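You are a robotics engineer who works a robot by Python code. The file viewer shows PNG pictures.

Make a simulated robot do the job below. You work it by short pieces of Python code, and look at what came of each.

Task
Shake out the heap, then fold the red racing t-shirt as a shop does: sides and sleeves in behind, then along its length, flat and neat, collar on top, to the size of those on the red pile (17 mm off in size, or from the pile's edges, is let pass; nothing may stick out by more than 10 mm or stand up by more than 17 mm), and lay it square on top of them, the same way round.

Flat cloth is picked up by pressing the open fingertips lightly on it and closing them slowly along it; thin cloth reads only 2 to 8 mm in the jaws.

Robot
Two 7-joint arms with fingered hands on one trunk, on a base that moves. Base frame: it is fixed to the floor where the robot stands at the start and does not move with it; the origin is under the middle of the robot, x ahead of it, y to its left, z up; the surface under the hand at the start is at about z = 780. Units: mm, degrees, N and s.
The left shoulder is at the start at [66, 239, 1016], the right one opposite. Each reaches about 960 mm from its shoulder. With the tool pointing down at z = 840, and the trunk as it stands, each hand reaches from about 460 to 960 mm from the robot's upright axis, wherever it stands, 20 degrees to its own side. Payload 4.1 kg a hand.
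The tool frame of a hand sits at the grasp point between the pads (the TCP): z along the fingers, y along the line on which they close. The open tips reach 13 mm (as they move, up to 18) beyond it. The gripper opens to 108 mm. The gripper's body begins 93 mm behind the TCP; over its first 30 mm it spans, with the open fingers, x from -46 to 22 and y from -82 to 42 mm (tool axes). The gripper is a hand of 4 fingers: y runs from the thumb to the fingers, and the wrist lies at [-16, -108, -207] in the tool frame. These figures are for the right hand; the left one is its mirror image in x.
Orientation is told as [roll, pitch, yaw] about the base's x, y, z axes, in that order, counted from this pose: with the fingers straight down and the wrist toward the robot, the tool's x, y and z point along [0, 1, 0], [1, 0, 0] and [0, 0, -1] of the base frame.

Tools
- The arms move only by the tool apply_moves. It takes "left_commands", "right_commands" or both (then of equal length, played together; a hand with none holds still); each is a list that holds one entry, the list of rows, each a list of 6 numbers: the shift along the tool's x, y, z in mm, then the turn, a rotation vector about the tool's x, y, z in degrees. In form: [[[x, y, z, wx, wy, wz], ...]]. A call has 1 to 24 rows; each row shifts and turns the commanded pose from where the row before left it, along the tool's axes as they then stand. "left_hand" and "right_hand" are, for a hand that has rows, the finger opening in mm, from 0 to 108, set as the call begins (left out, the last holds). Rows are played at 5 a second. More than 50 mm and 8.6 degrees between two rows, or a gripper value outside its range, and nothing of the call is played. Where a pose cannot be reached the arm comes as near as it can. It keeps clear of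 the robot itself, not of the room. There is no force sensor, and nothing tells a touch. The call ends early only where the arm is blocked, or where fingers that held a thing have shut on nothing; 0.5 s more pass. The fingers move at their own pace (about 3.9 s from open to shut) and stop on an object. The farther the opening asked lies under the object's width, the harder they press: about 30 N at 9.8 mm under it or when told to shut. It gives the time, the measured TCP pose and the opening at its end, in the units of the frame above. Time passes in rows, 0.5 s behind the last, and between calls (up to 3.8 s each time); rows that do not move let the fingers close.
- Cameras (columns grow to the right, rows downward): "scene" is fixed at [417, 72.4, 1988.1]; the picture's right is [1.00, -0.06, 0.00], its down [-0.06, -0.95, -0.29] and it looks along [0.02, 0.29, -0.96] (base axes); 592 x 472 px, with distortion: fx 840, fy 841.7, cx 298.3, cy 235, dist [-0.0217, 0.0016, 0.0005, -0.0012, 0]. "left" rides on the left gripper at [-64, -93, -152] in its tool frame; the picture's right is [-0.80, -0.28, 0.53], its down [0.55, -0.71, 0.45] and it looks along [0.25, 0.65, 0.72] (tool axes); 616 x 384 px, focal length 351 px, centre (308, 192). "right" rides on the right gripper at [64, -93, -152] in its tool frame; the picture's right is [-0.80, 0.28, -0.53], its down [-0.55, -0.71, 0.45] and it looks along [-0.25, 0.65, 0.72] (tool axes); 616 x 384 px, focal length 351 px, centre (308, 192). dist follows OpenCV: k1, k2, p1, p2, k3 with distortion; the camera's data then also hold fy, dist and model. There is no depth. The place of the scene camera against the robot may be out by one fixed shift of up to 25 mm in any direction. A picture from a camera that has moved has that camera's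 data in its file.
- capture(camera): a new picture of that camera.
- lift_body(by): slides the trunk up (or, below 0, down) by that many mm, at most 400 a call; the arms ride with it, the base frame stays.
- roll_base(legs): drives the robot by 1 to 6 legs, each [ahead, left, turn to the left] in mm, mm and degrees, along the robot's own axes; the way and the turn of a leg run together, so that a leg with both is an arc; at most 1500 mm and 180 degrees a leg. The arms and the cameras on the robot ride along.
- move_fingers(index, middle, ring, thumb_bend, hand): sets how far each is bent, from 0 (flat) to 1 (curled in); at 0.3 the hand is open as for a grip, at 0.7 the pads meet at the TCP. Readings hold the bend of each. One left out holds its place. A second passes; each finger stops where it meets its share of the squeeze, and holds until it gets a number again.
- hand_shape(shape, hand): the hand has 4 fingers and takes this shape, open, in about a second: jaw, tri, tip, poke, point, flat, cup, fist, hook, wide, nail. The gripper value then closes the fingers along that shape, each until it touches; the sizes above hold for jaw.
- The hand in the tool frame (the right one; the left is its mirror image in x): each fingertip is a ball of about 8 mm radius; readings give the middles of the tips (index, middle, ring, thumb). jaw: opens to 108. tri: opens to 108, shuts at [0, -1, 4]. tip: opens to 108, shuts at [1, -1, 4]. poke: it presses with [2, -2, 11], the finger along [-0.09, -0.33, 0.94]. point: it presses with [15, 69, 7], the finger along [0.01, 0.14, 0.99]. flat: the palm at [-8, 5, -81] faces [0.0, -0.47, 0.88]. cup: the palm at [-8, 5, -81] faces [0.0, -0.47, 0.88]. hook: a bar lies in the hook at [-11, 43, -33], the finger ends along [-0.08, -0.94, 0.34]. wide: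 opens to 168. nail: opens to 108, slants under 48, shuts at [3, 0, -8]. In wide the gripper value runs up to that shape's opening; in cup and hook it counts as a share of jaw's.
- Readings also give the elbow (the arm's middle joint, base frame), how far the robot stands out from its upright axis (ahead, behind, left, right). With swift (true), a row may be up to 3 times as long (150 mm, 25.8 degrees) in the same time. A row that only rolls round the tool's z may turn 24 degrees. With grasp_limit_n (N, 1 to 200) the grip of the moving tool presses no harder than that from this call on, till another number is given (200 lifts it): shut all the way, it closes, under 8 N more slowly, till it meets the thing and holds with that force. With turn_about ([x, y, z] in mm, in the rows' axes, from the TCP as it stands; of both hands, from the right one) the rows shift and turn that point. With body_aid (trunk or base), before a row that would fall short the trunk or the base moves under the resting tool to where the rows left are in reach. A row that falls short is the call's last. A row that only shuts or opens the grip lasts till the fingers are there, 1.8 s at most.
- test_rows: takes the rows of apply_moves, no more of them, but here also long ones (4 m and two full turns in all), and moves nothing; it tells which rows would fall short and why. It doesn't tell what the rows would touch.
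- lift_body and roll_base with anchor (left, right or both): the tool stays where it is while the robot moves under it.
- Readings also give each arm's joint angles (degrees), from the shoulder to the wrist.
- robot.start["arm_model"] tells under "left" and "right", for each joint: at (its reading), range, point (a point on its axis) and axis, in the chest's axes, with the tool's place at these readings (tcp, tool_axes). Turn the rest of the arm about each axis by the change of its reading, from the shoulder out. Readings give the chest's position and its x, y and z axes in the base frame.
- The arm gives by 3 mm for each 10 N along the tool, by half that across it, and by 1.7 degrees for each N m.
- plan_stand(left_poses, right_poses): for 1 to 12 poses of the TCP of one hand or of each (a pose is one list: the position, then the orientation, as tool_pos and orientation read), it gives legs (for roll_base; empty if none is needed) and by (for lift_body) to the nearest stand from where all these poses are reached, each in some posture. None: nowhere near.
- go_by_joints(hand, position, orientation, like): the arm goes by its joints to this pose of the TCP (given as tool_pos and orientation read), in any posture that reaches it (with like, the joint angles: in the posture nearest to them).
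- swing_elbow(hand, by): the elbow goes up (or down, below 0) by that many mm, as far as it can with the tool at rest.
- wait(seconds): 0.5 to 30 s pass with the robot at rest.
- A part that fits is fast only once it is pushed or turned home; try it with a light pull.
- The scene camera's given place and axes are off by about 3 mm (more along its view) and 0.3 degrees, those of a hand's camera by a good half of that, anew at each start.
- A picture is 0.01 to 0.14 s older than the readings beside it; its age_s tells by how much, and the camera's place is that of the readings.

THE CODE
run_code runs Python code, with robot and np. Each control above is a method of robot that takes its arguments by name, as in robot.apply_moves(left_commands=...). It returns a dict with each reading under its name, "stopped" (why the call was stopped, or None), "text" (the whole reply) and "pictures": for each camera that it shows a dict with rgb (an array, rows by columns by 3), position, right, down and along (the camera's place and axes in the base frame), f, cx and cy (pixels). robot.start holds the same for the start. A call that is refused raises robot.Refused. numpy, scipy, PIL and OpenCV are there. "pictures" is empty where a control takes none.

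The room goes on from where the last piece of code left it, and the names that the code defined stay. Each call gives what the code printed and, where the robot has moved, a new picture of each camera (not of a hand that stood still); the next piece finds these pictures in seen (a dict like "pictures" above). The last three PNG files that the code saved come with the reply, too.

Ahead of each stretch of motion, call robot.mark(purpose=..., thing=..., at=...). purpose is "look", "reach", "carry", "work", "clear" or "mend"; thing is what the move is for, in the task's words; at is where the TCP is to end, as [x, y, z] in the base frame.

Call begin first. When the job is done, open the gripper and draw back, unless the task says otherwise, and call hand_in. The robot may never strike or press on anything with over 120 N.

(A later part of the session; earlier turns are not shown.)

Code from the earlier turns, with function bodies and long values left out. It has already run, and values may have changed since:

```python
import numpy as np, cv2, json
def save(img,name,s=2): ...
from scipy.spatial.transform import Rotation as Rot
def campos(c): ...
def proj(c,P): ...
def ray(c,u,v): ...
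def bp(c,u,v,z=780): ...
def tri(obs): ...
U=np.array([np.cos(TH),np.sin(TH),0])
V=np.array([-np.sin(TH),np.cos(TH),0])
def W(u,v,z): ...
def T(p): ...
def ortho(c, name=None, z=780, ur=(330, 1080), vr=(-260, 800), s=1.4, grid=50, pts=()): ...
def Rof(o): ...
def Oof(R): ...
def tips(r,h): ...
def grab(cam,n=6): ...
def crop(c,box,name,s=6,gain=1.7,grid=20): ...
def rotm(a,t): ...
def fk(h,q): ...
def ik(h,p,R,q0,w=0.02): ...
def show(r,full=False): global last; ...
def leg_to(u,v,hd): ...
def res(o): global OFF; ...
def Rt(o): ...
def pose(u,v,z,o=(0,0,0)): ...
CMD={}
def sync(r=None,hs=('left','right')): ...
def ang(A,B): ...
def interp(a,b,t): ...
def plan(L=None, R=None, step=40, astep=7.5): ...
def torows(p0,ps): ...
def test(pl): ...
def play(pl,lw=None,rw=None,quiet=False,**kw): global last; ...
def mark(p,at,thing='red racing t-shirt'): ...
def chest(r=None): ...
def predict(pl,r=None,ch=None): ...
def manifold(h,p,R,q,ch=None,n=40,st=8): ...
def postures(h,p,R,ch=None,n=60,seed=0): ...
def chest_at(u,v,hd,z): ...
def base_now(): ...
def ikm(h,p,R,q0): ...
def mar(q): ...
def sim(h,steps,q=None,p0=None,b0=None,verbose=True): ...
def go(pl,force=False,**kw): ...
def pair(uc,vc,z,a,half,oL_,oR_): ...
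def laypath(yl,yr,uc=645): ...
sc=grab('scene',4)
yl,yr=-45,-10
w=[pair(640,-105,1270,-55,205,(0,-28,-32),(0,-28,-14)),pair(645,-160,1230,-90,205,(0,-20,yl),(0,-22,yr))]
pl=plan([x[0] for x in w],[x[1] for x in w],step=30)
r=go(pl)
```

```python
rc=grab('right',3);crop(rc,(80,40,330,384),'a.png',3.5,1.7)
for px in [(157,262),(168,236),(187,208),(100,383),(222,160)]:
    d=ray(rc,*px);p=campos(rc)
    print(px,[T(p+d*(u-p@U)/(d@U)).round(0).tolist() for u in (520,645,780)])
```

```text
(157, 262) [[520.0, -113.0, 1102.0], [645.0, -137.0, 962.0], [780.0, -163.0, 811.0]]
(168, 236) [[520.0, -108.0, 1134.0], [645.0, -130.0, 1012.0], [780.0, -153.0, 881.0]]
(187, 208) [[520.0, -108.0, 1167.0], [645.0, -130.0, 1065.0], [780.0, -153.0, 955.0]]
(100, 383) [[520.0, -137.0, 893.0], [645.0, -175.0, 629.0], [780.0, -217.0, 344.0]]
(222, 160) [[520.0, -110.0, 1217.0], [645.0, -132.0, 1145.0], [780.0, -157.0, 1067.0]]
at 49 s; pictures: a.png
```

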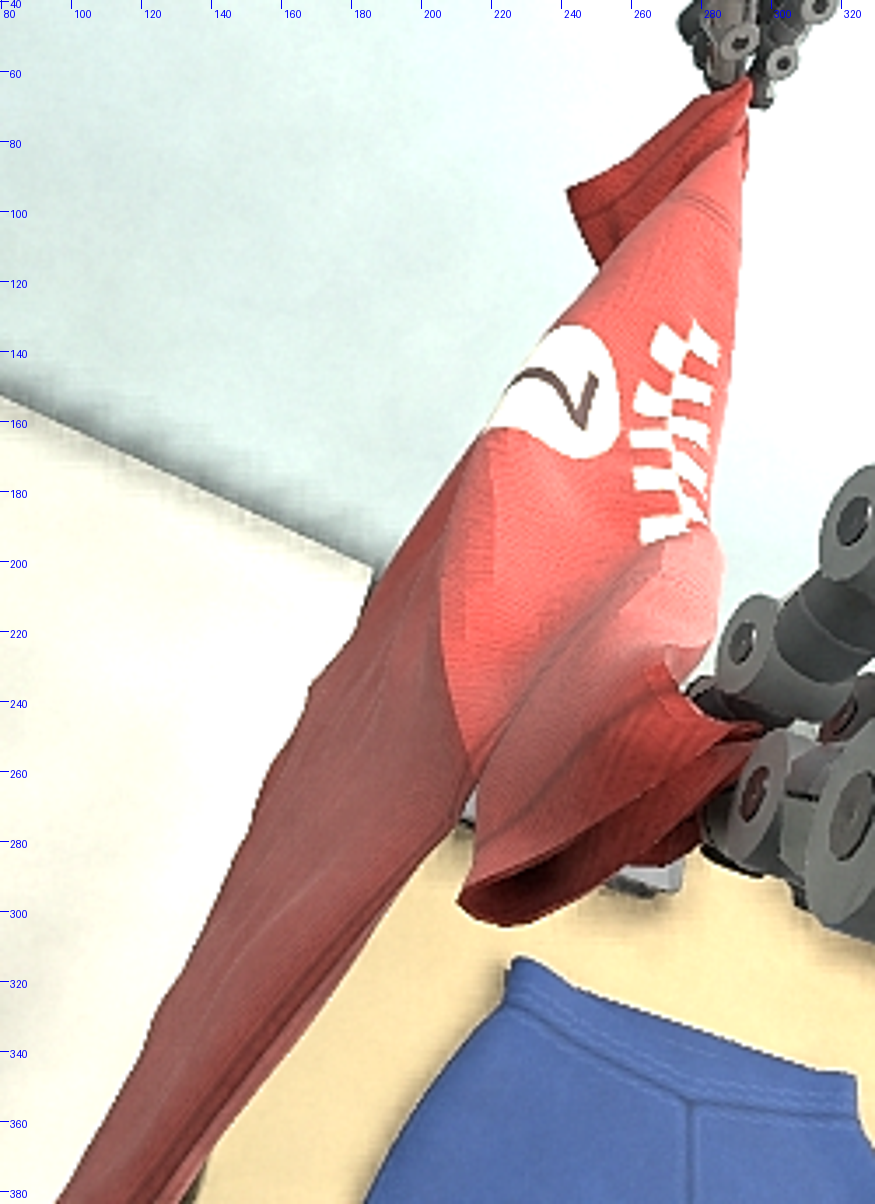

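```python
r=robot.capture(camera='scene')
print({h:T(CMD[h][0]).round(0) for h in CMD})
pts=[(-158,1160,-18),(-125,1118,-16),(-20,1025,-12),(100,925,-7),(190,850,-3),(228,812,0)]
w=[pair(645,v,z,-90,206,(0,p,yl),(0,p,yr)) for v,z,p in pts]
pl=plan([x[0] for x in w],[x[1] for x in w],step=[30,25,30,30,25,18])
predict(pl)
mark('work',w[-1][0])
r=go(pl)
sc=grab('scene',4);ortho(sc,'a.png',z=783,ur=(360,1020),vr=(-220,480),s=1.8)
```

```text
{'left': array([ 850., -160., 1230.]), 'right': array([ 440., -160., 1230.])}
left q [ 49.  47. -36.  63.  71. -57. -15.] elbow [ 458.  417. 1029.] vmax 417.0 zmin 1029.0 err 0.0
right q [  87.   -9.  -83.   83. -136.   90.  -76.] elbow [ 357.  -89. 1110.] vmax -89.0 zmin 1110.0 err 0.0
t=55.8 stopped=None
 left: uvz=[850.9 228.1 813.1] rpy_t=[  0.    0.  -45.1] w=0.0 q=[49.2, 48.4, -37.3, 65.5, 71.4, -56.3, -12.9] el=[ 456.  425. 1031.]
 right: uvz=[438.6 229.3 812.9] rpy_t=[ -0.2  -0.3 -10.2] w=0.0 q=[88.3, -9.1, -83.9, 83.9, -134.7, 90.0, -74.4] el=[ 357.  -85. 1119.]
 base uv=[-32.  90.] hd=-17.7 chest z=1162.5
 err {'left': [-0.1, 0.1, 1.1], 'right': [-0.4, 1.3, 0.9]}
at 58 s; pictures: scene, right, left, a.png
```

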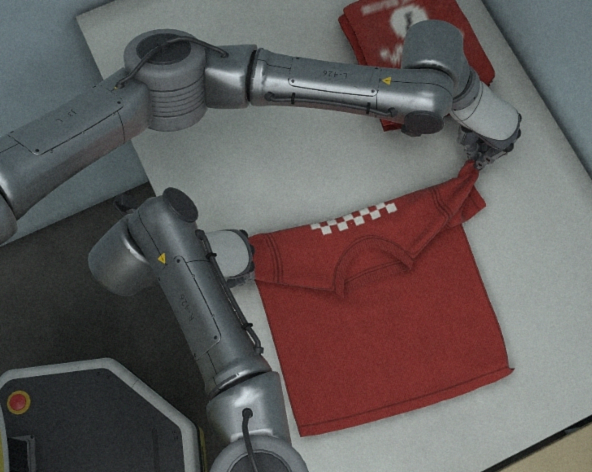

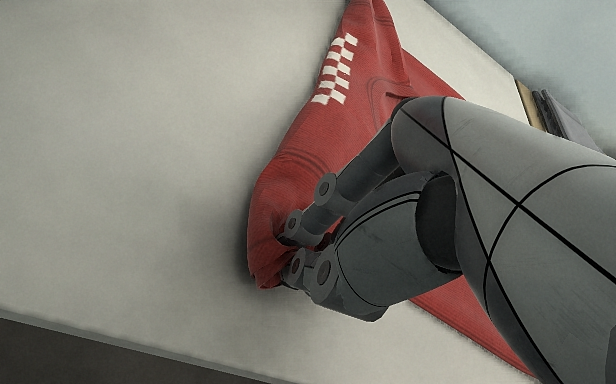

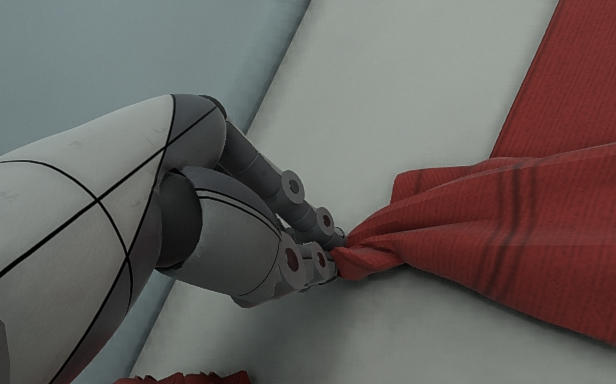

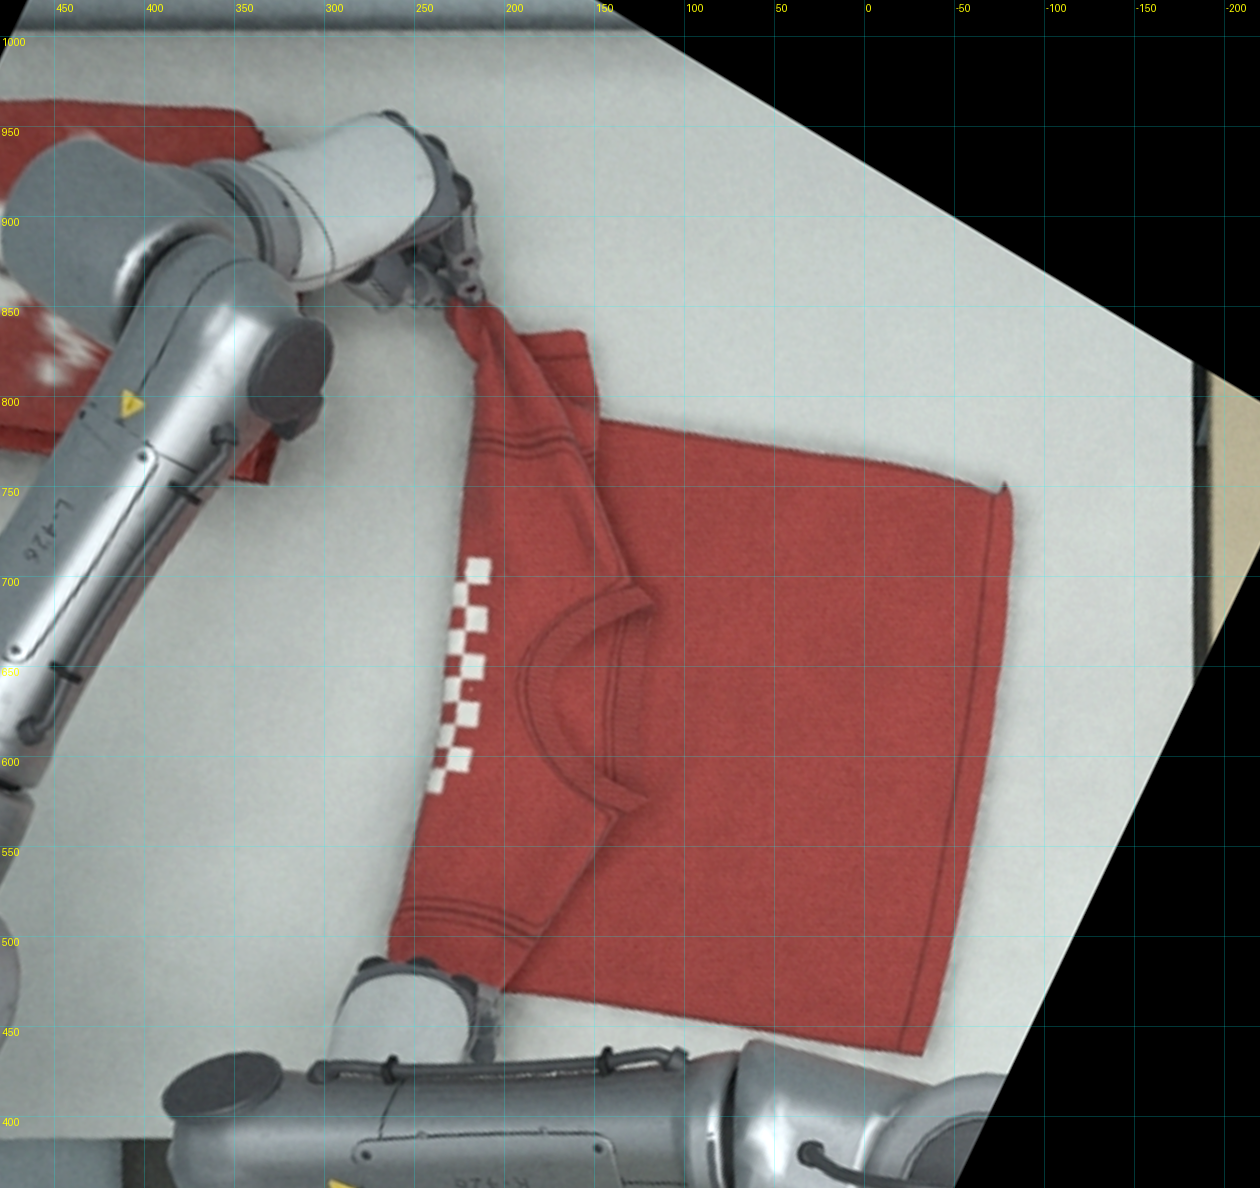

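```python
Lp=[(850,110,930,-7),(860,-40,1060,-14),(866,-165,1165,-18), (866,-172,1130,-18),(866,-140,1085,-16),(866,-40,1000,-12),(866,60,912,-7),(866,140,845,-3),(866,178,812,0)]
Rp=[(440,105,925,-7),(452,-55,1035,-14),(458,-170,1115,-18),(458,-177,1080,-18),(458,-150,1035,-16),(459,-62,965,-12),(460,28,892,-7),(461,92,838,-3),(461,126,810,0)]
L=[pose(u,v,z,(0,p,yl)) for u,v,z,p in Lp];R=[pose(u,v,z,(0,p,yr+5*(i>0))) for i,(u,v,z,p) in enumerate(Rp)]
print([round(np.linalg.norm(a[0]-b[0])) for a,b in zip(L,R)])
mark('mend',L[2])
pl=plan(L[:3],R[:3],step=35);predict(pl);r=go(pl)
mark('work',L[-1])
pl=plan(L[3:],R[3:],step=[18,22,30,30,25,18]);predict(pl);r=go(pl)
sc=grab('scene',4);ortho(sc,'a.png',z=783,ur=(360,1020),vr=(-220,480),s=1.8)
```

```text
[410, 409, 411, 411, 411, 409, 408, 408, 408]
left q [ 92.  19. -42.  37.  61. -56.   6.] elbow [ 489.  145. 1219.] vmax 419.0 zmin 1034.0 err 0.0
right q [  99.   67.  -69.  129. -119.   74. -101.] elbow [ 164. -477. 1317.] vmax -110.0 zmin 1133.0 err 0.0
t=62.8 stopped=None
 left: uvz=[ 865.2 -165.2 1167. ] rpy_t=[  0.3 -18.1 -45. ] w=0.0 q=[91.1, 20.1, -41.0, 41.3, 58.5, -57.0, 8.3] el=[ 490.  154. 1215.]
 right: uvz=[ 456.8 -170.3 1116.4] rpy_t=[ -0.1 -17.9  -4.8] w=0.0 q=[98.4, 67.1, -68.0, 129.5, -118.9, 75.5, -101.6] el=[ 162. -477. 1317.]
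 base uv=[-32.  90.] hd=-17.7 chest z=1163.8
 err {'left': [-0.8, -0.2, 2.0], 'right': [-1.2, -0.3, 1.4]}
left q [ 54.  42. -39.  57.  69. -56. -14.] elbow [ 475.  372. 1034.] vmax 372.0 zmin 1034.0 err 0.0
right q [  81.    7.  -83.   97. -139.   86.  -84.] elbow [ 361. -204. 1100.] vmax -204.0 zmin 1100.0 err 0.0
t=69.5 stopped=None
 left: uvz=[865.6 178.8 813. ] rpy_t=[  0.   -0.1 -44.8] w=0.0 q=[53.6, 43.0, -39.6, 59.9, 69.0, -55.3, -11.3] el=[ 472.  383. 1034.]
 right: uvz=[460.4 127.2 811.5] rpy_t=[-0.1  0.  -5. ] w=0.0 q=[82.1, 7.3, -83.1, 98.0, -138.9, 86.7, -82.6] el=[ 361. -202. 1108.]
 base uv=[-32.  90.] hd=-17.7 chest z=1163.1
 err {'left': [-0.4, 0.8, 1.0], 'right': [-0.6, 1.2, 1.5]}
at 70 s; pictures: scene, right, left, a.png
```

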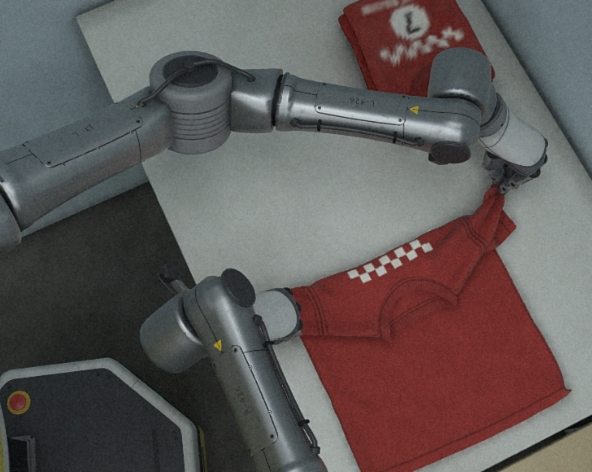

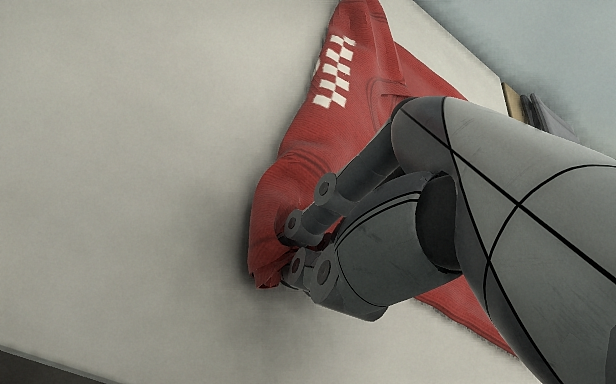

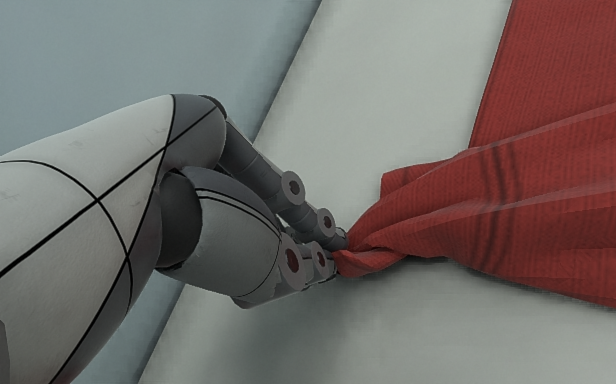

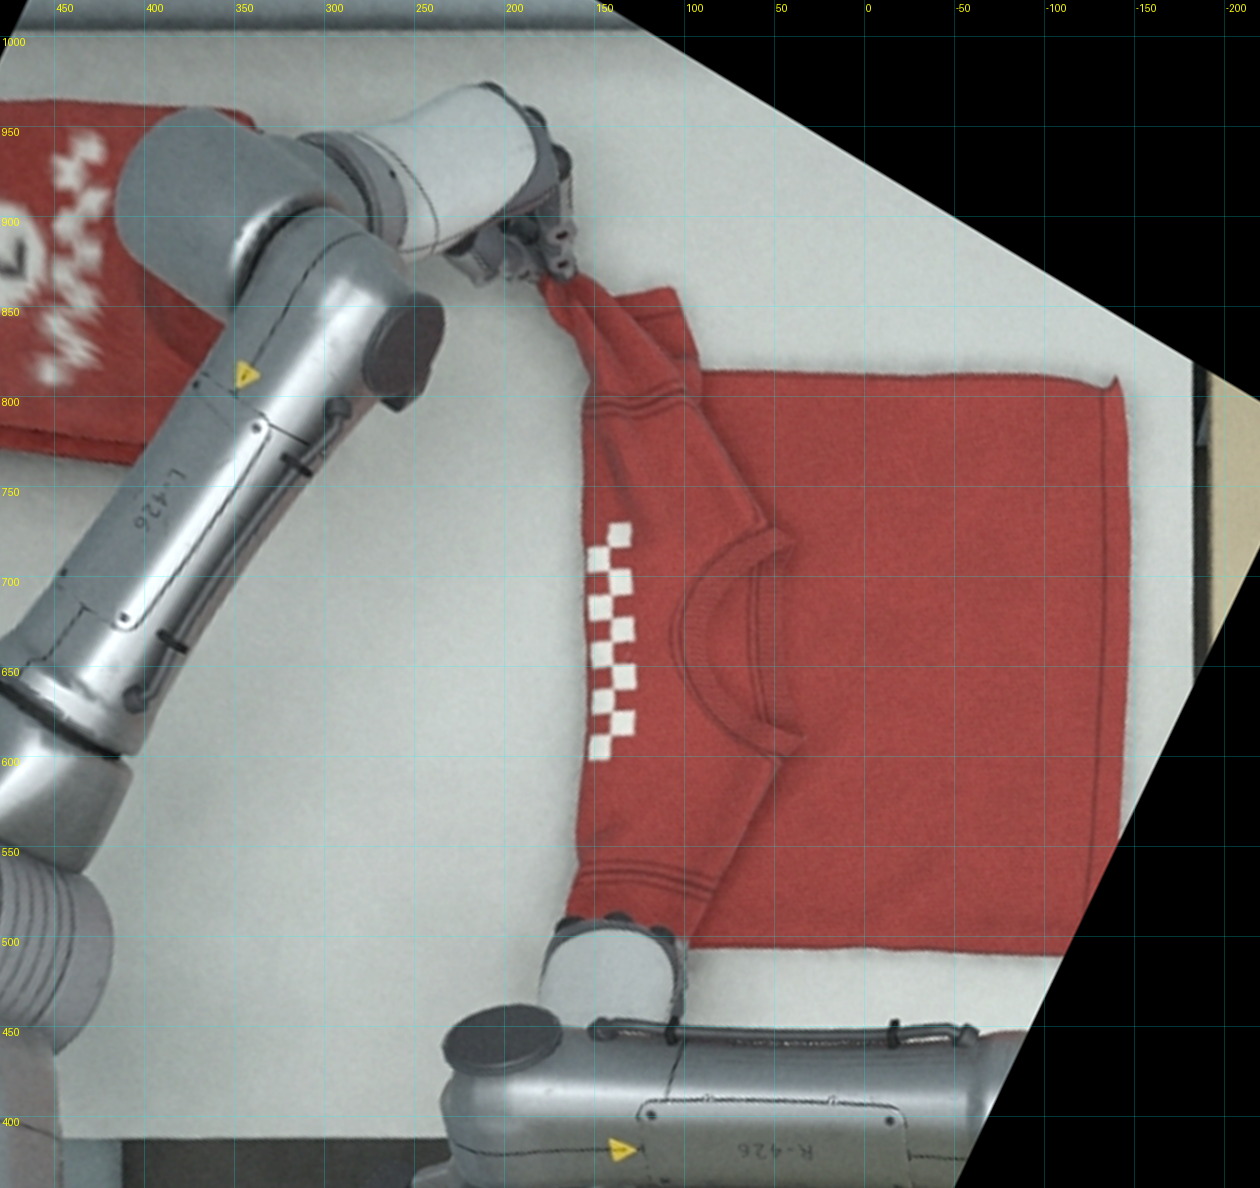

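```python
mark('clear',pose(866,190,860))
pl={'left':[pose(866,178,811,(0,0,yl))]*5+[pose(868,180,820,(0,0,yl)),pose(870,182,835,(0,0,yl)),pose(868,182,860,(0,0,yl))],
    'right':[pose(461,126,809,(0,0,-5))]*5+[pose(459,126,820,(0,0,-5)),pose(457,126,835,(0,0,-5)),pose(457,124,860,(0,0,-5))]}
r=go(pl,lw=55,rw=55,quiet=True)
mark('reach',pose(740,150,900))
pl=plan([pose(760,170,900,(0,0,-60))],[pose(520,-40,930,(0,0,25))],step=30);predict(pl)
r=go(pl)
sc=grab('scene',4);ortho(sc,'a.png',z=783,ur=(360,1020),vr=(-220,480),s=1.8)
```

```text
left q [ 47.  56. -35.  91.  76. -66.  -9.] elbow [ 444.  469. 1052.] vmax 469.0 zmin 1049.0 err 0.0
right q [  84.   41.  -77.  103. -114.   56. -136.] elbow [ 291. -398. 1191.] vmax -241.0 zmin 1144.0 err 0.0
t=74.1 stopped=None
 left: uvz=[759.7 170.4 902.3] rpy_t=[  0.1   0.1 -59.8] w=54.4 q=[47.5, 56.7, -35.6, 92.1, 76.3, -65.3, -7.6] el=[ 441.  474. 1058.]
 right: uvz=[519.1 -39.1 931.6] rpy_t=[ 0.1 -0.2 25. ] w=55.1 q=[85.5, 41.7, -77.6, 104.0, -114.0, 55.4, -134.6] el=[ 288. -398. 1201.]
 base uv=[-32.  90.] hd=-17.7 chest z=1163.3
 err {'left': [-0.3, 0.4, 2.3], 'right': [-0.9, 0.9, 1.6]}
at 74 s; pictures: scene, right, left, a.png
```

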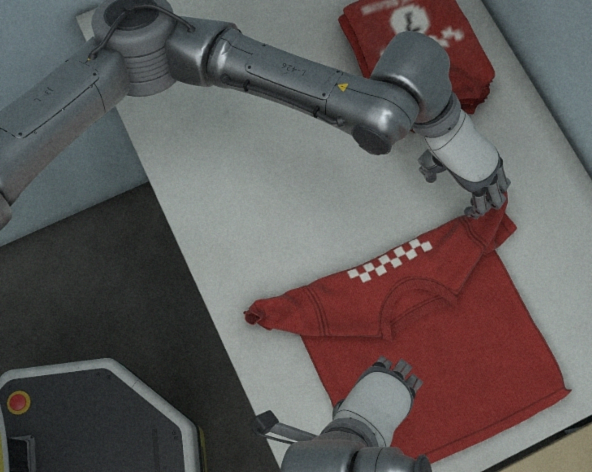

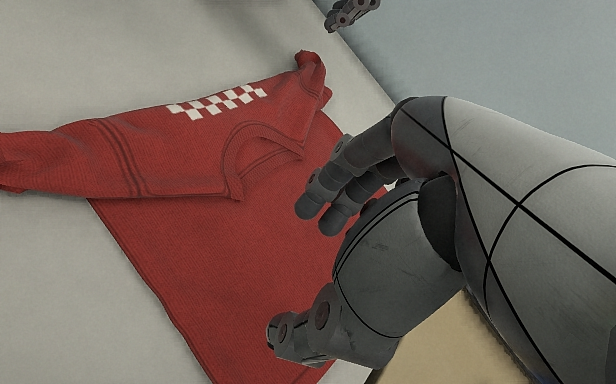

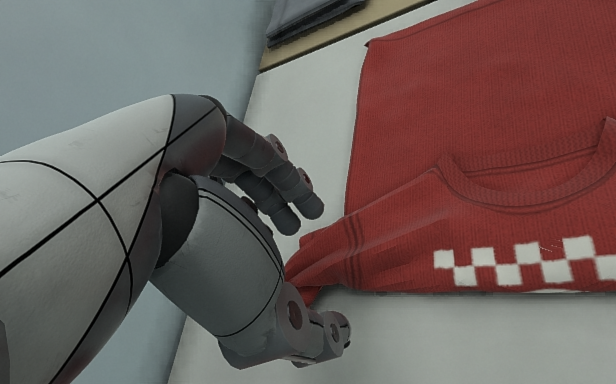

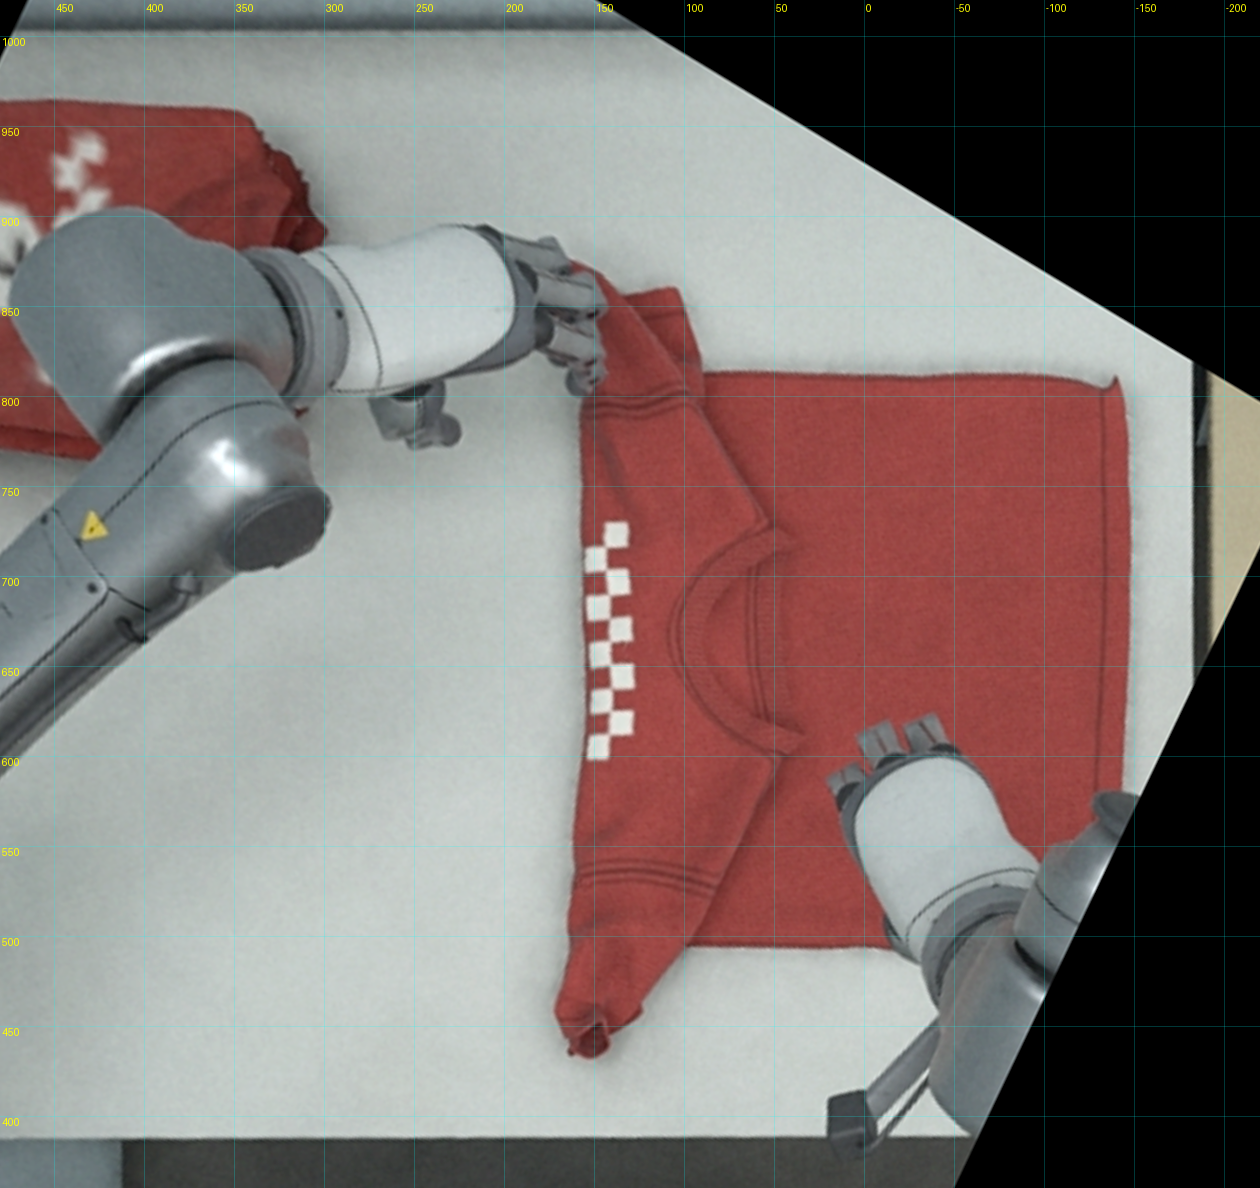

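```python
sc=grab('scene',8);lc=grab('left',6);rc=grab('right',6)
crop(sc,(340,230,500,360),'a.png',8,1.8,10);crop(rc,(150,40,350,220),'b.png',6,1.8,10);crop(lc,(416,100,616,300),'c.png',6,1.9,10)
```

```text
at 74 s; pictures: a.png, b.png, c.png
```

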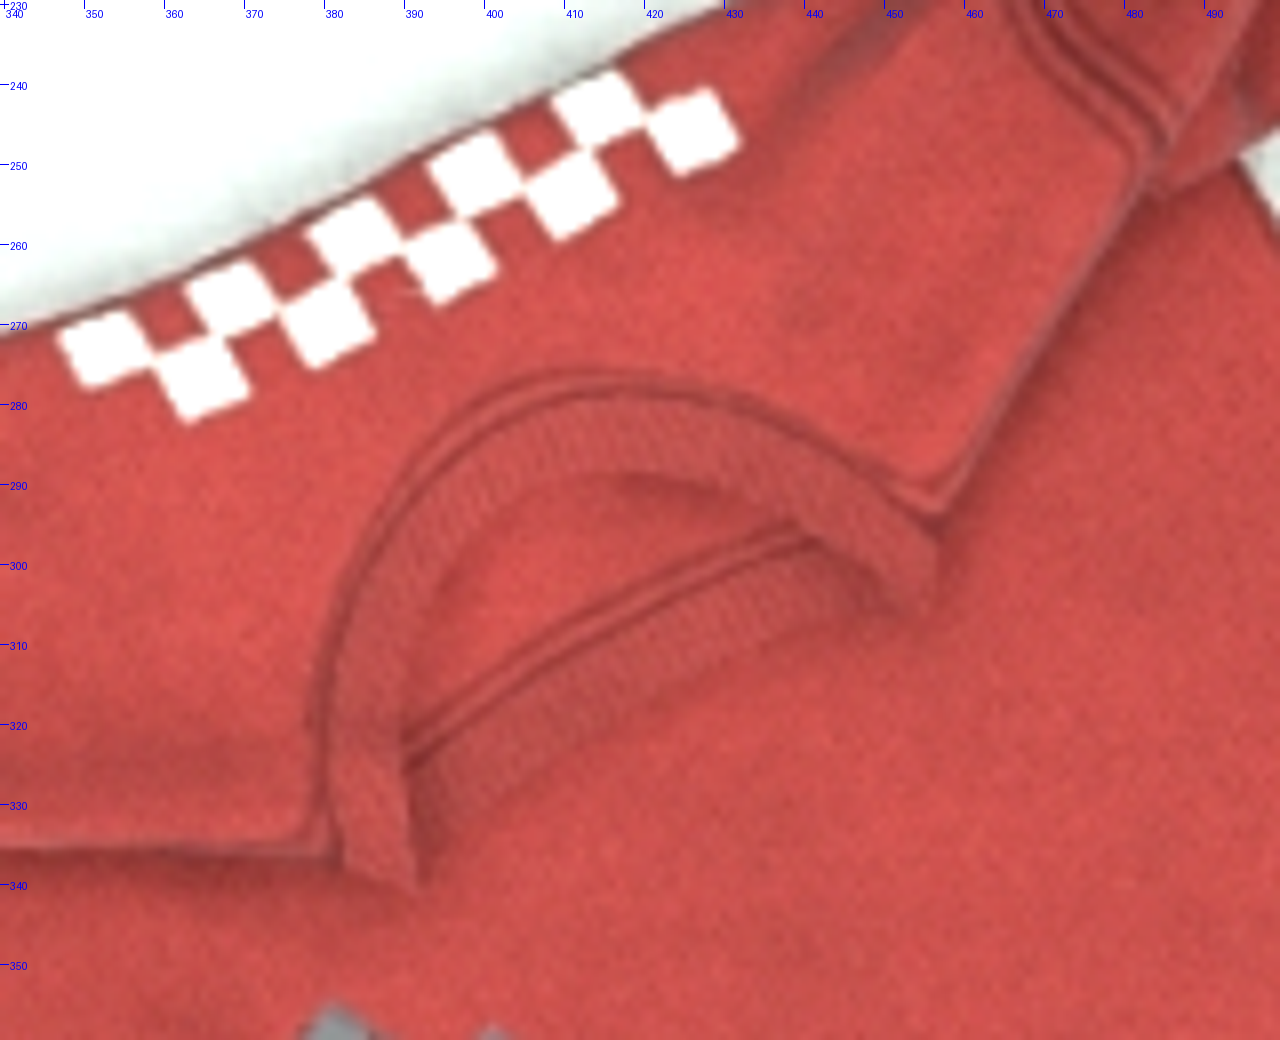

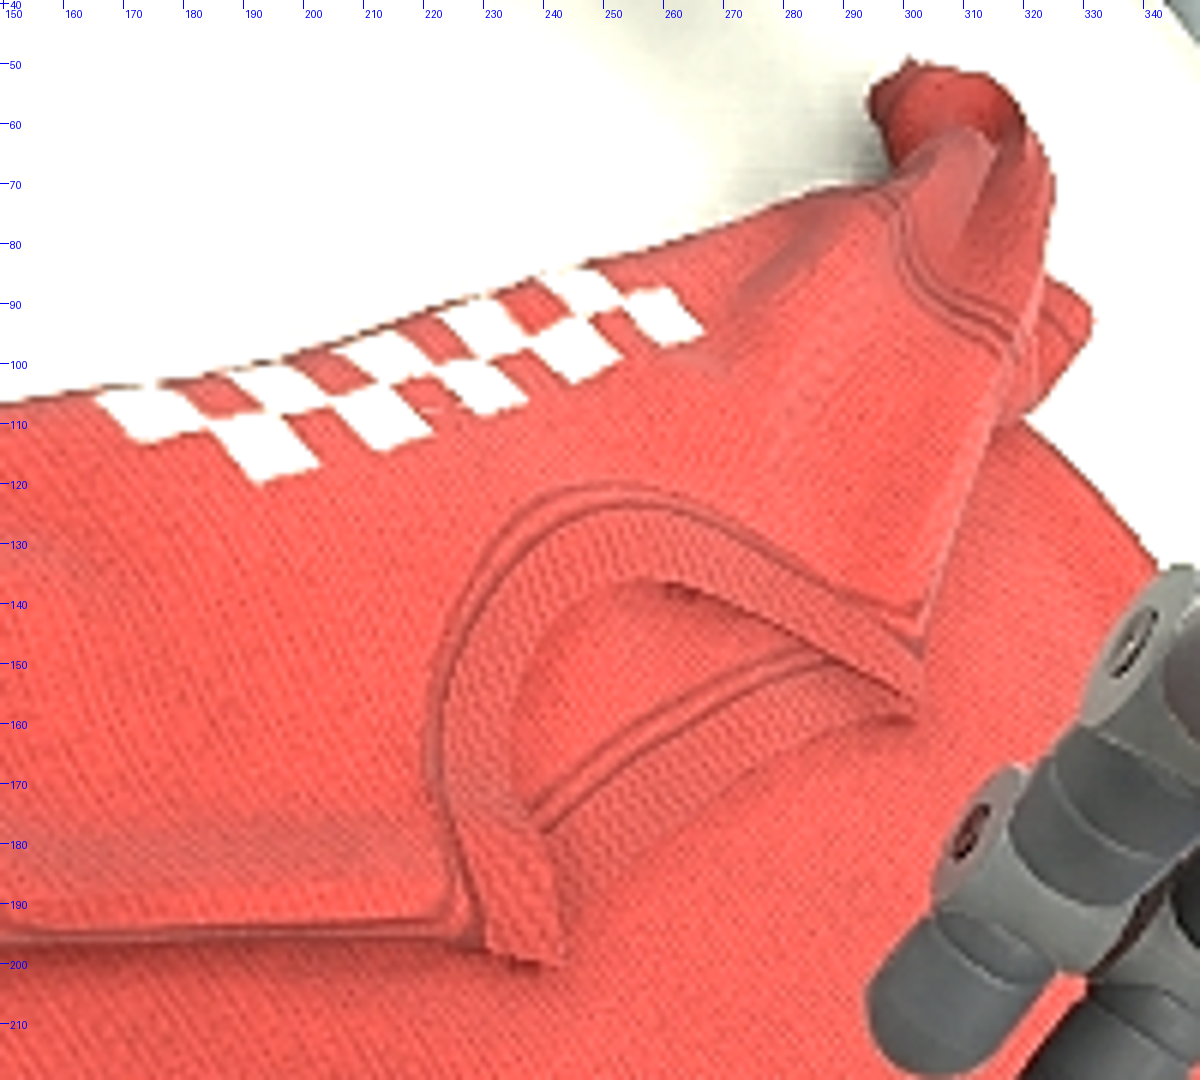

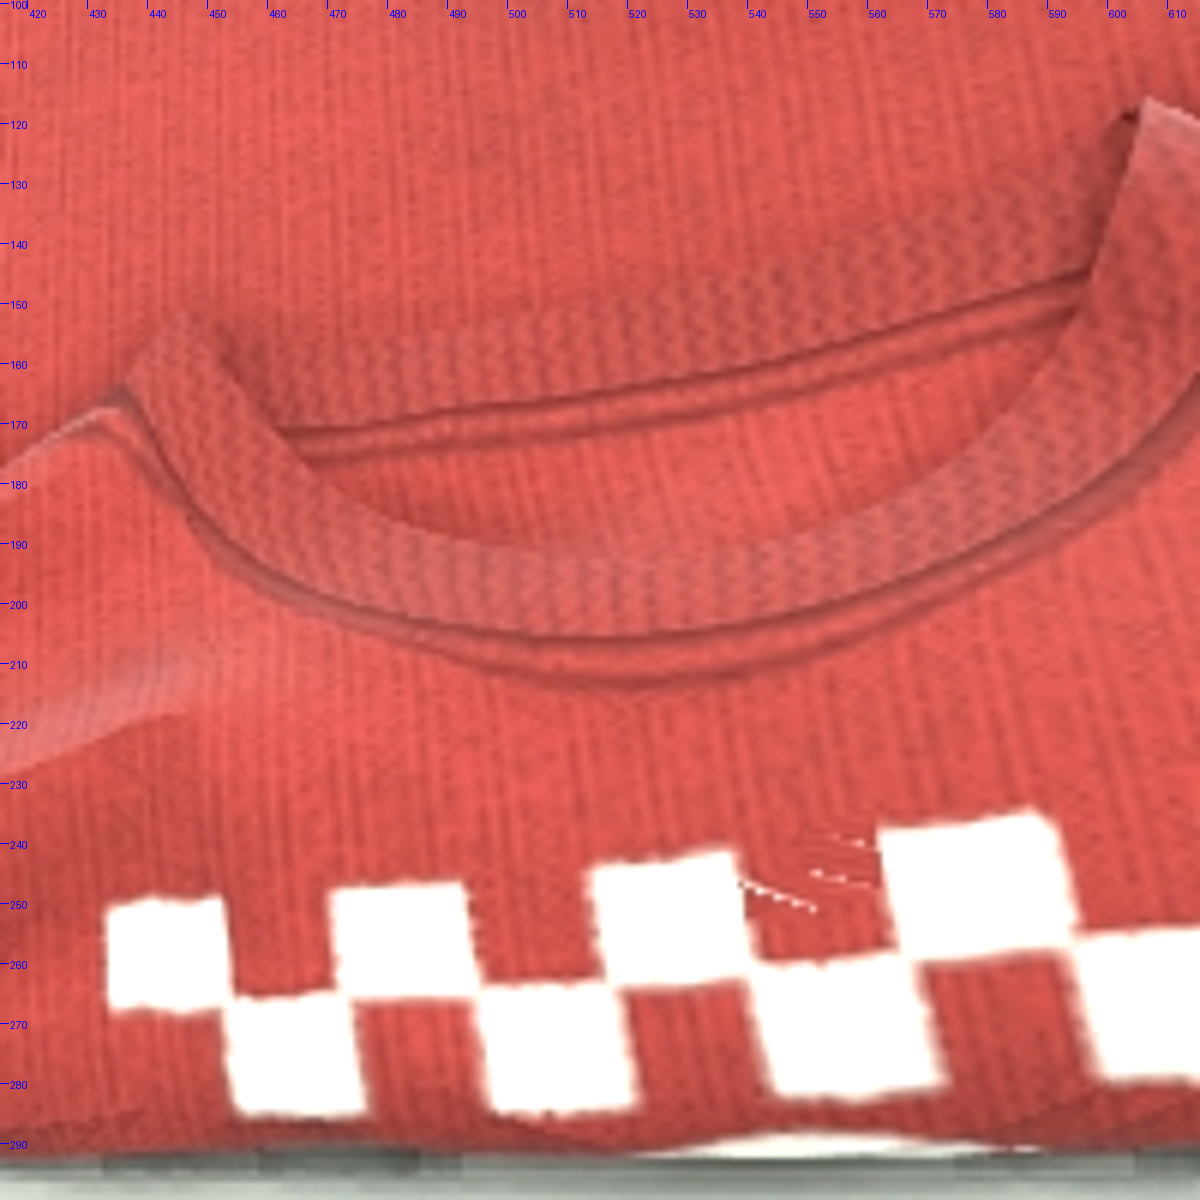

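```python
F={'tipN':[(sc,392,340.5),(rc,243.5,200),(lc,606.3,116)],
'tipF':[(sc,455,306),(rc,302.5,158),(lc,446,151)],
'neckF':[(sc,456.5,294),(rc,302.8,145.5),(lc,435,166)],
'neckN':[(sc,380.5,336.5),(rc,229,195.5)],
'chk1':[(sc,420,244.3),(rc,253,90),(lc,453.5,266.5)],
'chk2':[(sc,413,248),(rc,246.5,92),(lc,473,265.5)],
'chk5':[(sc,389.7,259.7),(rc,222,102),(lc,541,261)],
'chk7':[(sc,374,267.8),(rc,204,106),(lc,594.5,256.5)],
'backN':[(sc,390.5,325.5),(rc,239.5,178),(lc,596.5,144.5)],
'hemF':[(sc,571,389.5),(lc,364,44.5)]}
for k,ob in F.items():
    X,e=tri(ob);print(k,T(X).round(1),np.round(e,1).tolist())
crop(rc,(0,100,150,220),'a.png',7,1.8,10);crop(lc,(260,190,400,330),'b.png',7,2.2,10);crop(sc,(235,270,330,350),'c.png',10,1.9,10)
```

```text
tipN [610.9  31.4 790.7] [[0.6, 0.4], [-1.3, -0.6], [-0.4, -0.6]]
tipF [717.3  37.9 791.4] [[0.4, -0.4], [-0.2, 0.2], [0.6, -0.4]]
neckF [726.8  51.8 794.4] [[0.5, -0.0], [-1.4, -0.1], [-0.8, -1.3]]
neckN [597.6  42.2 795.7] [[0.8, 1.0], [-1.2, -1.3]]
chk1 [712.8 140.4 798.6] [[0.6, 0.1], [-1.1, -0.4], [-0.3, -0.9]]
chk2 [700.3 139.7 799.5] [[0.5, 0.1], [-1.3, -0.4], [-1.0, -1.3]]
chk5 [661.  137.6 798.8] [[0.7, 0.8], [-1.4, -1.1], [-1.0, -0.3]]
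chk7 [634.2 136.5 802.4] [[0.7, 0.4], [-1.1, -0.6], [-0.1, -0.3]]
backN [620.1  52.8 792.3] [[1.1, -0.8], [-2.7, 0.5], [-1.0, -2.5]]
hemF [ 810.2 -139.4  789.3] [[0.7, -0.5], [1.0, -0.2]]
at 74 s; pictures: a.png, b.png, c.png
```

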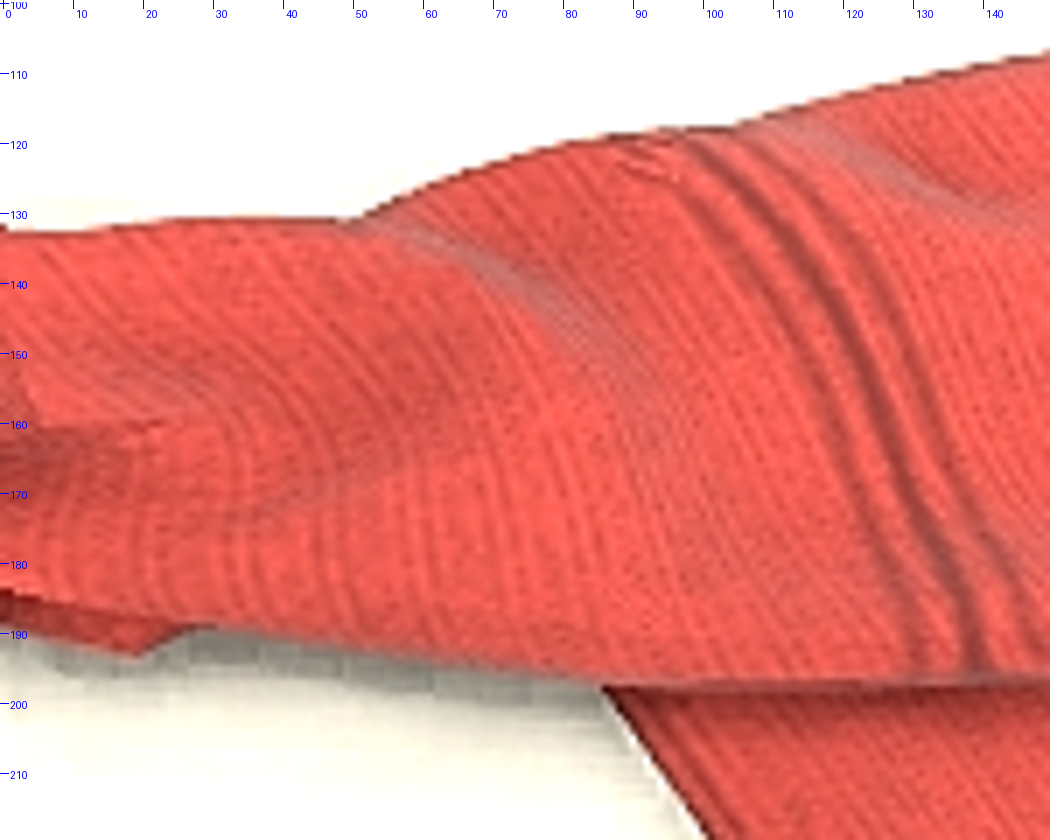

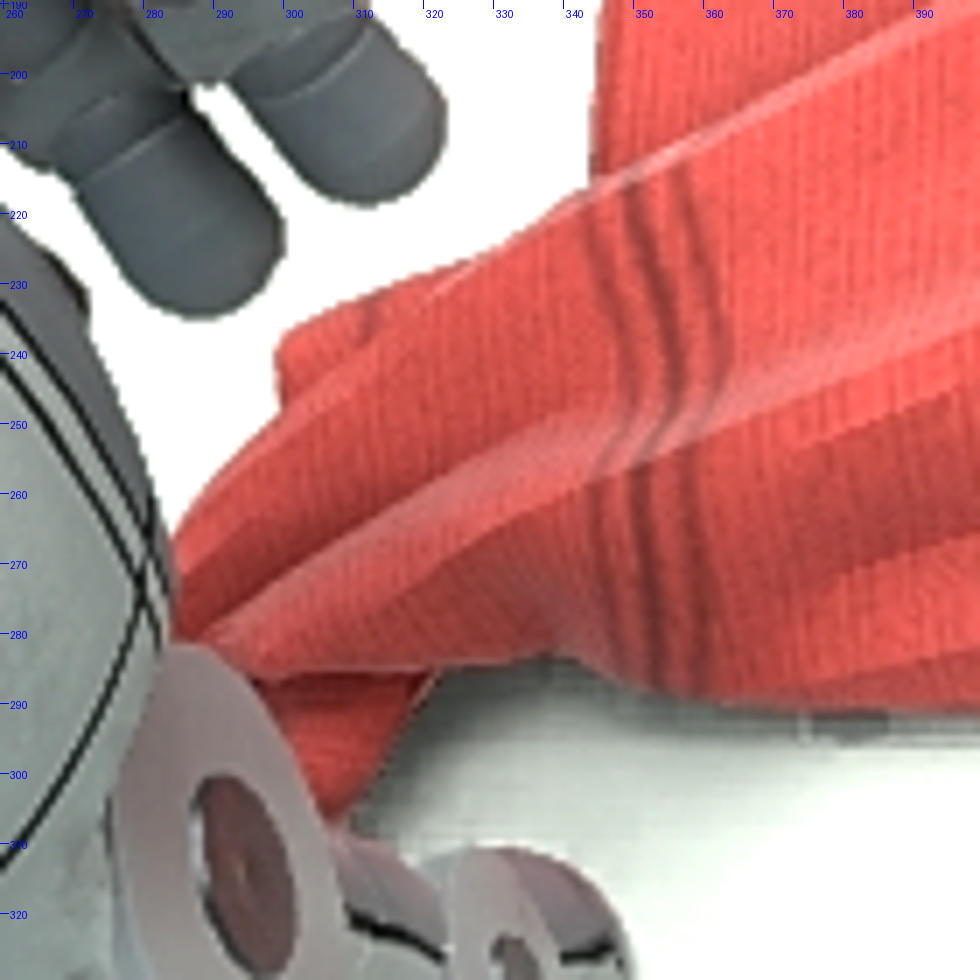

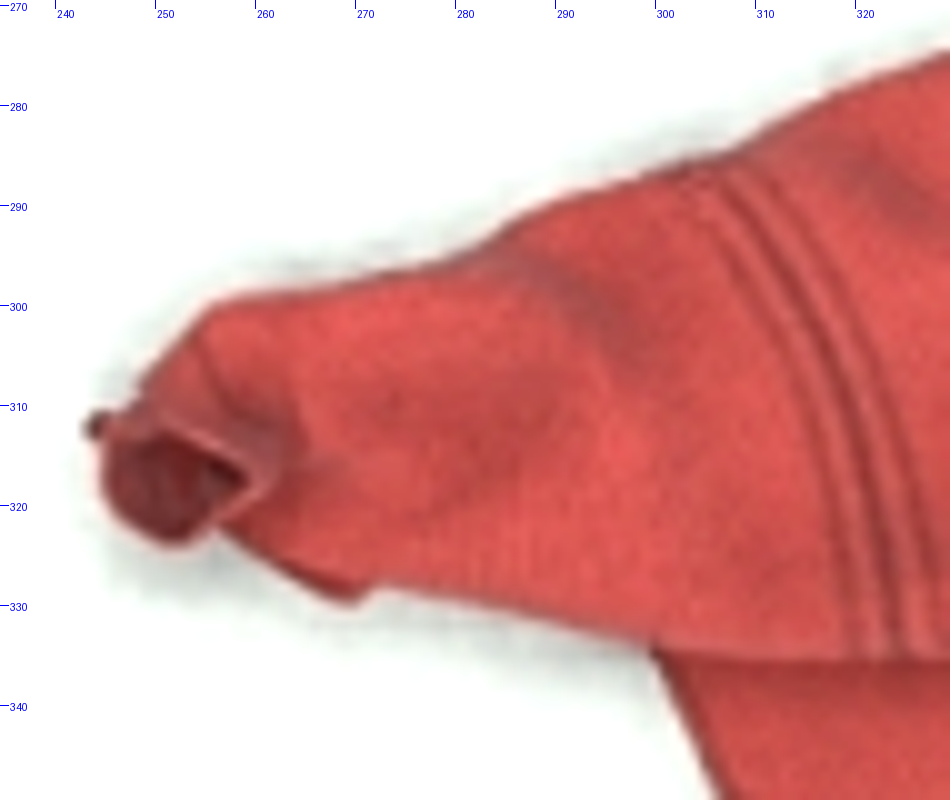

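```python
def edge_pose(e,n,inside,z,yaw,pitch=0,roll=0):
    n=np.array(n,float);n/=np.linalg.norm(n);p=np.array(e)-n*inside
    return pose(p[0],p[1],z,(roll,pitch,yaw))
gL=lambda z:edge_pose((762,71),(0.48,-0.88),24,z,-61)
gR=lambda z:edge_pose((556,64),(-0.5,-0.87),24,z,48)
print(T(gL(800)[0]),T(gR(800)[0]))
sim('left',[(gL(830),None),(gL(800),None),(pose(750,160,865,(0,-10,-61)),None),(pose(750,228,803,(0,-22,-61)),None)])
sim('right',[(gR(830),None),(gR(800),None),(pose(568,158,865,(0,10,48)),None),(pose(568,232,803,(0,25,48)),None)])
pl=plan([gL(828),gL(800)],[gR(828),gR(800)],step=[30,12])
mark('reach',gL(800))
r=go(pl,lw=42,rw=42)
for h in ['left','right']: print(h,[T(p).round(1).tolist() for p in tips(r,h)])
```

```text
[750.50754886  92.06949375 800.        ] [567.95881302  84.80833466 800.        ]
  l [751.  92. 830.] q [ 48.  45. -42.  85.  68. -60.  -6.] el [ 450.  415. 1015.] vmax 452 marg 52 err 0.0
  l [751.  92. 800.] q [ 47.  44. -43.  83.  67. -58.  -8.] el [ 445.  410. 1002.] vmax 410 marg 57 err 0.0
  l [750. 160. 865.] q [ 39.  55. -33.  93.  76. -53. -13.] el [ 414.  488. 1019.] vmax 488 marg 51 err 0.0
  l [750. 228. 803.] q [ 26.  54. -22.  88.  91. -43. -38.] el [360. 521. 975.] vmax 521 marg 52 err 0.0
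  r [568.  85. 830.] q [  81.   20.  -85.   75.  -99.   39. -172.] el [ 344. -281. 1125.] vmax -281 marg 0 err 0.0
  r [568.  85. 800.] q [  83.   19.  -92.   73.  -96.   33. -172.] el [ 348. -271. 1128.] vmax -271 marg 0 err 0.0
  r [568. 158. 865.] q [  90.    8.  -86.   62.  -90.   50. -172.] el [ 367. -184. 1162.] vmax -184 marg 0 err 3.2
  r [568. 232. 803.] q [  90.  -12.  -88.   40.  -90.   60. -172.] el [ 351.  -63. 1125.] vmax -63 marg 0 err 40.7
t=77.1 stopped=None
 left: uvz=[749.9  92.6 802.1] rpy_t=[  0.1  -0.1 -60.8] w=41.0 q=[45.4, 45.3, -42.0, 86.5, 65.7, -58.1, -5.7] el=[ 444.  417. 1000.]
 right: uvz=[567.5  85.4 801.8] rpy_t=[ 0.   0.1 48.1] w=42.8 q=[77.5, 18.9, -82.9, 74.9, -103.9, 39.9, -171.4] el=[ 341. -282. 1098.]
 base uv=[-32.  90.] hd=-17.7 chest z=1163.3
 err {'left': [-0.6, 0.6, 2.1], 'right': [-0.4, 0.6, 1.8]}
left [[756.3, 62.7, 797.7], [773.3, 71.8, 797.7], [787.6, 80.9, 801.0], [738.1, 120.1, 798.0]]
right [[579.6, 112.6, 797.8], [594.0, 100.1, 797.7], [608.2, 89.0, 801.2], [550.1, 62.3, 798.8]]
at 77 s; pictures: scene, right, left
```

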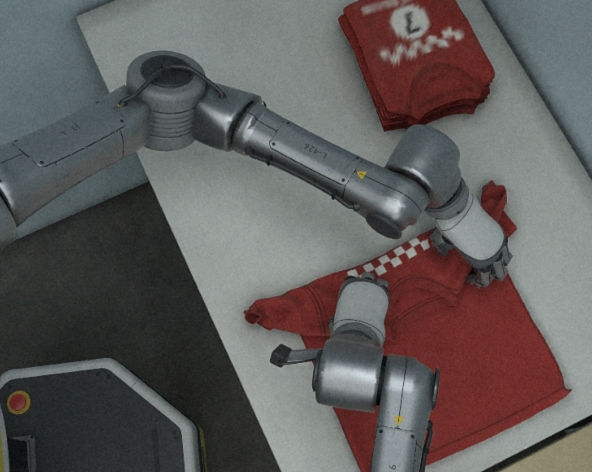

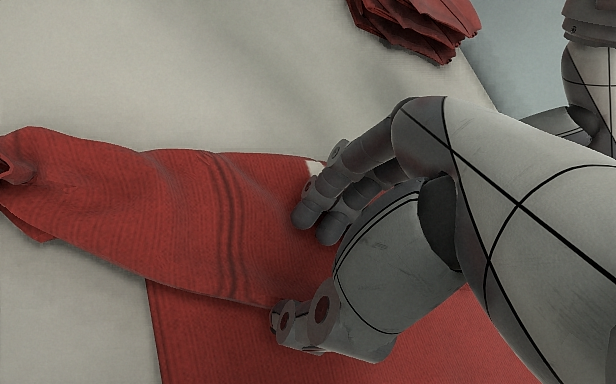

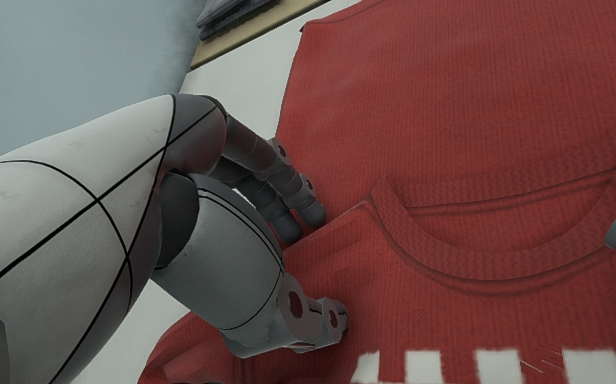

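```python
def lean(yaw,au=0,av=0):
    # tool vertical at this yaw, then its upper end leaned by au toward +u and av toward +v (deg)
    return Rot.from_rotvec(np.radians(au)*V-np.radians(av)*U).as_matrix()@Rt((0,0,yaw))
def hold(n): return {h:[CMD[h]]*n for h in CMD}
mark('reach',gL(800))
r=play(hold(8),lw=0,rw=0)
mark('work',pose(750,105,835))
pl=plan([pose(750,104,835,lean(-61,0,2))],[pose(568,98,835,lean(42,0,2))],step=14)
r=go(pl)
sim('right',[(pose(568,160,865,lean(32,0,10)),None),(pose(568,232,803,lean(20,0,20)),None)])
sim('left',[(pose(750,160,865,lean(-61,0,10)),None),(pose(750,228,803,lean(-61,0,20)),None)]);
```

```text
t=81.8 stopped=None
 left: uvz=[749.9  92.6 801.1] rpy_t=[  0.1  -0.1 -60.8] w=0.0 q=[45.4, 45.2, -42.0, 86.4, 65.6, -58.0, -5.8] el=[ 444.  417. 1000.]
 right: uvz=[567.5  85.4 801.7] rpy_t=[ 0.   0.1 48.1] w=0.0 q=[77.5, 18.9, -82.9, 74.9, -104.0, 39.9, -171.4] el=[ 341. -282. 1098.]
 base uv=[-32.  90.] hd=-17.7 chest z=1163.3
 err {'left': [-0.6, 0.6, 1.1], 'right': [-0.4, 0.6, 1.7]}
t=82.9 stopped=None
 left: uvz=[749.8 104.3 836.1] rpy_t=[ -0.9  -1.8 -60.9] w=0.0 q=[45.6, 48.2, -39.3, 89.5, 69.0, -59.6, -5.7] el=[ 444.  433. 1013.]
 right: uvz=[567.6  99.1 836.3] rpy_t=[-1.6  1.1 41.9] w=0.0 q=[82.9, 18.0, -82.8, 78.3, -110.2, 45.2, -156.1] el=[ 351. -268. 1133.]
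 base uv=[-32.  90.] hd=-17.7 chest z=1163.3
 err {'left': [-0.2, 0.3, 1.1], 'right': [-0.4, 1.1, 1.3]}
  r [568. 160. 865.] q [  92.    6.  -84.   71. -114.   58. -141.] el [ 368. -173. 1169.] vmax -173 marg 29 err 0.0
  r [568. 232. 803.] q [  93.  -16.  -88.   46. -121.   66. -133.] el [ 342.  -29. 1133.] vmax -29 marg 7 err 0.0
  l [750. 160. 865.] q [ 41.  53. -31.  89.  81. -58. -15.] el [ 421.  477. 1019.] vmax 477 marg 55 err 0.0
  l [750. 228. 803.] q [ 31.  52. -21.  79.  96. -55. -38.] el [384. 498. 982.] vmax 498 marg 59 err 0.0
at 83 s; pictures: scene, right, left
```

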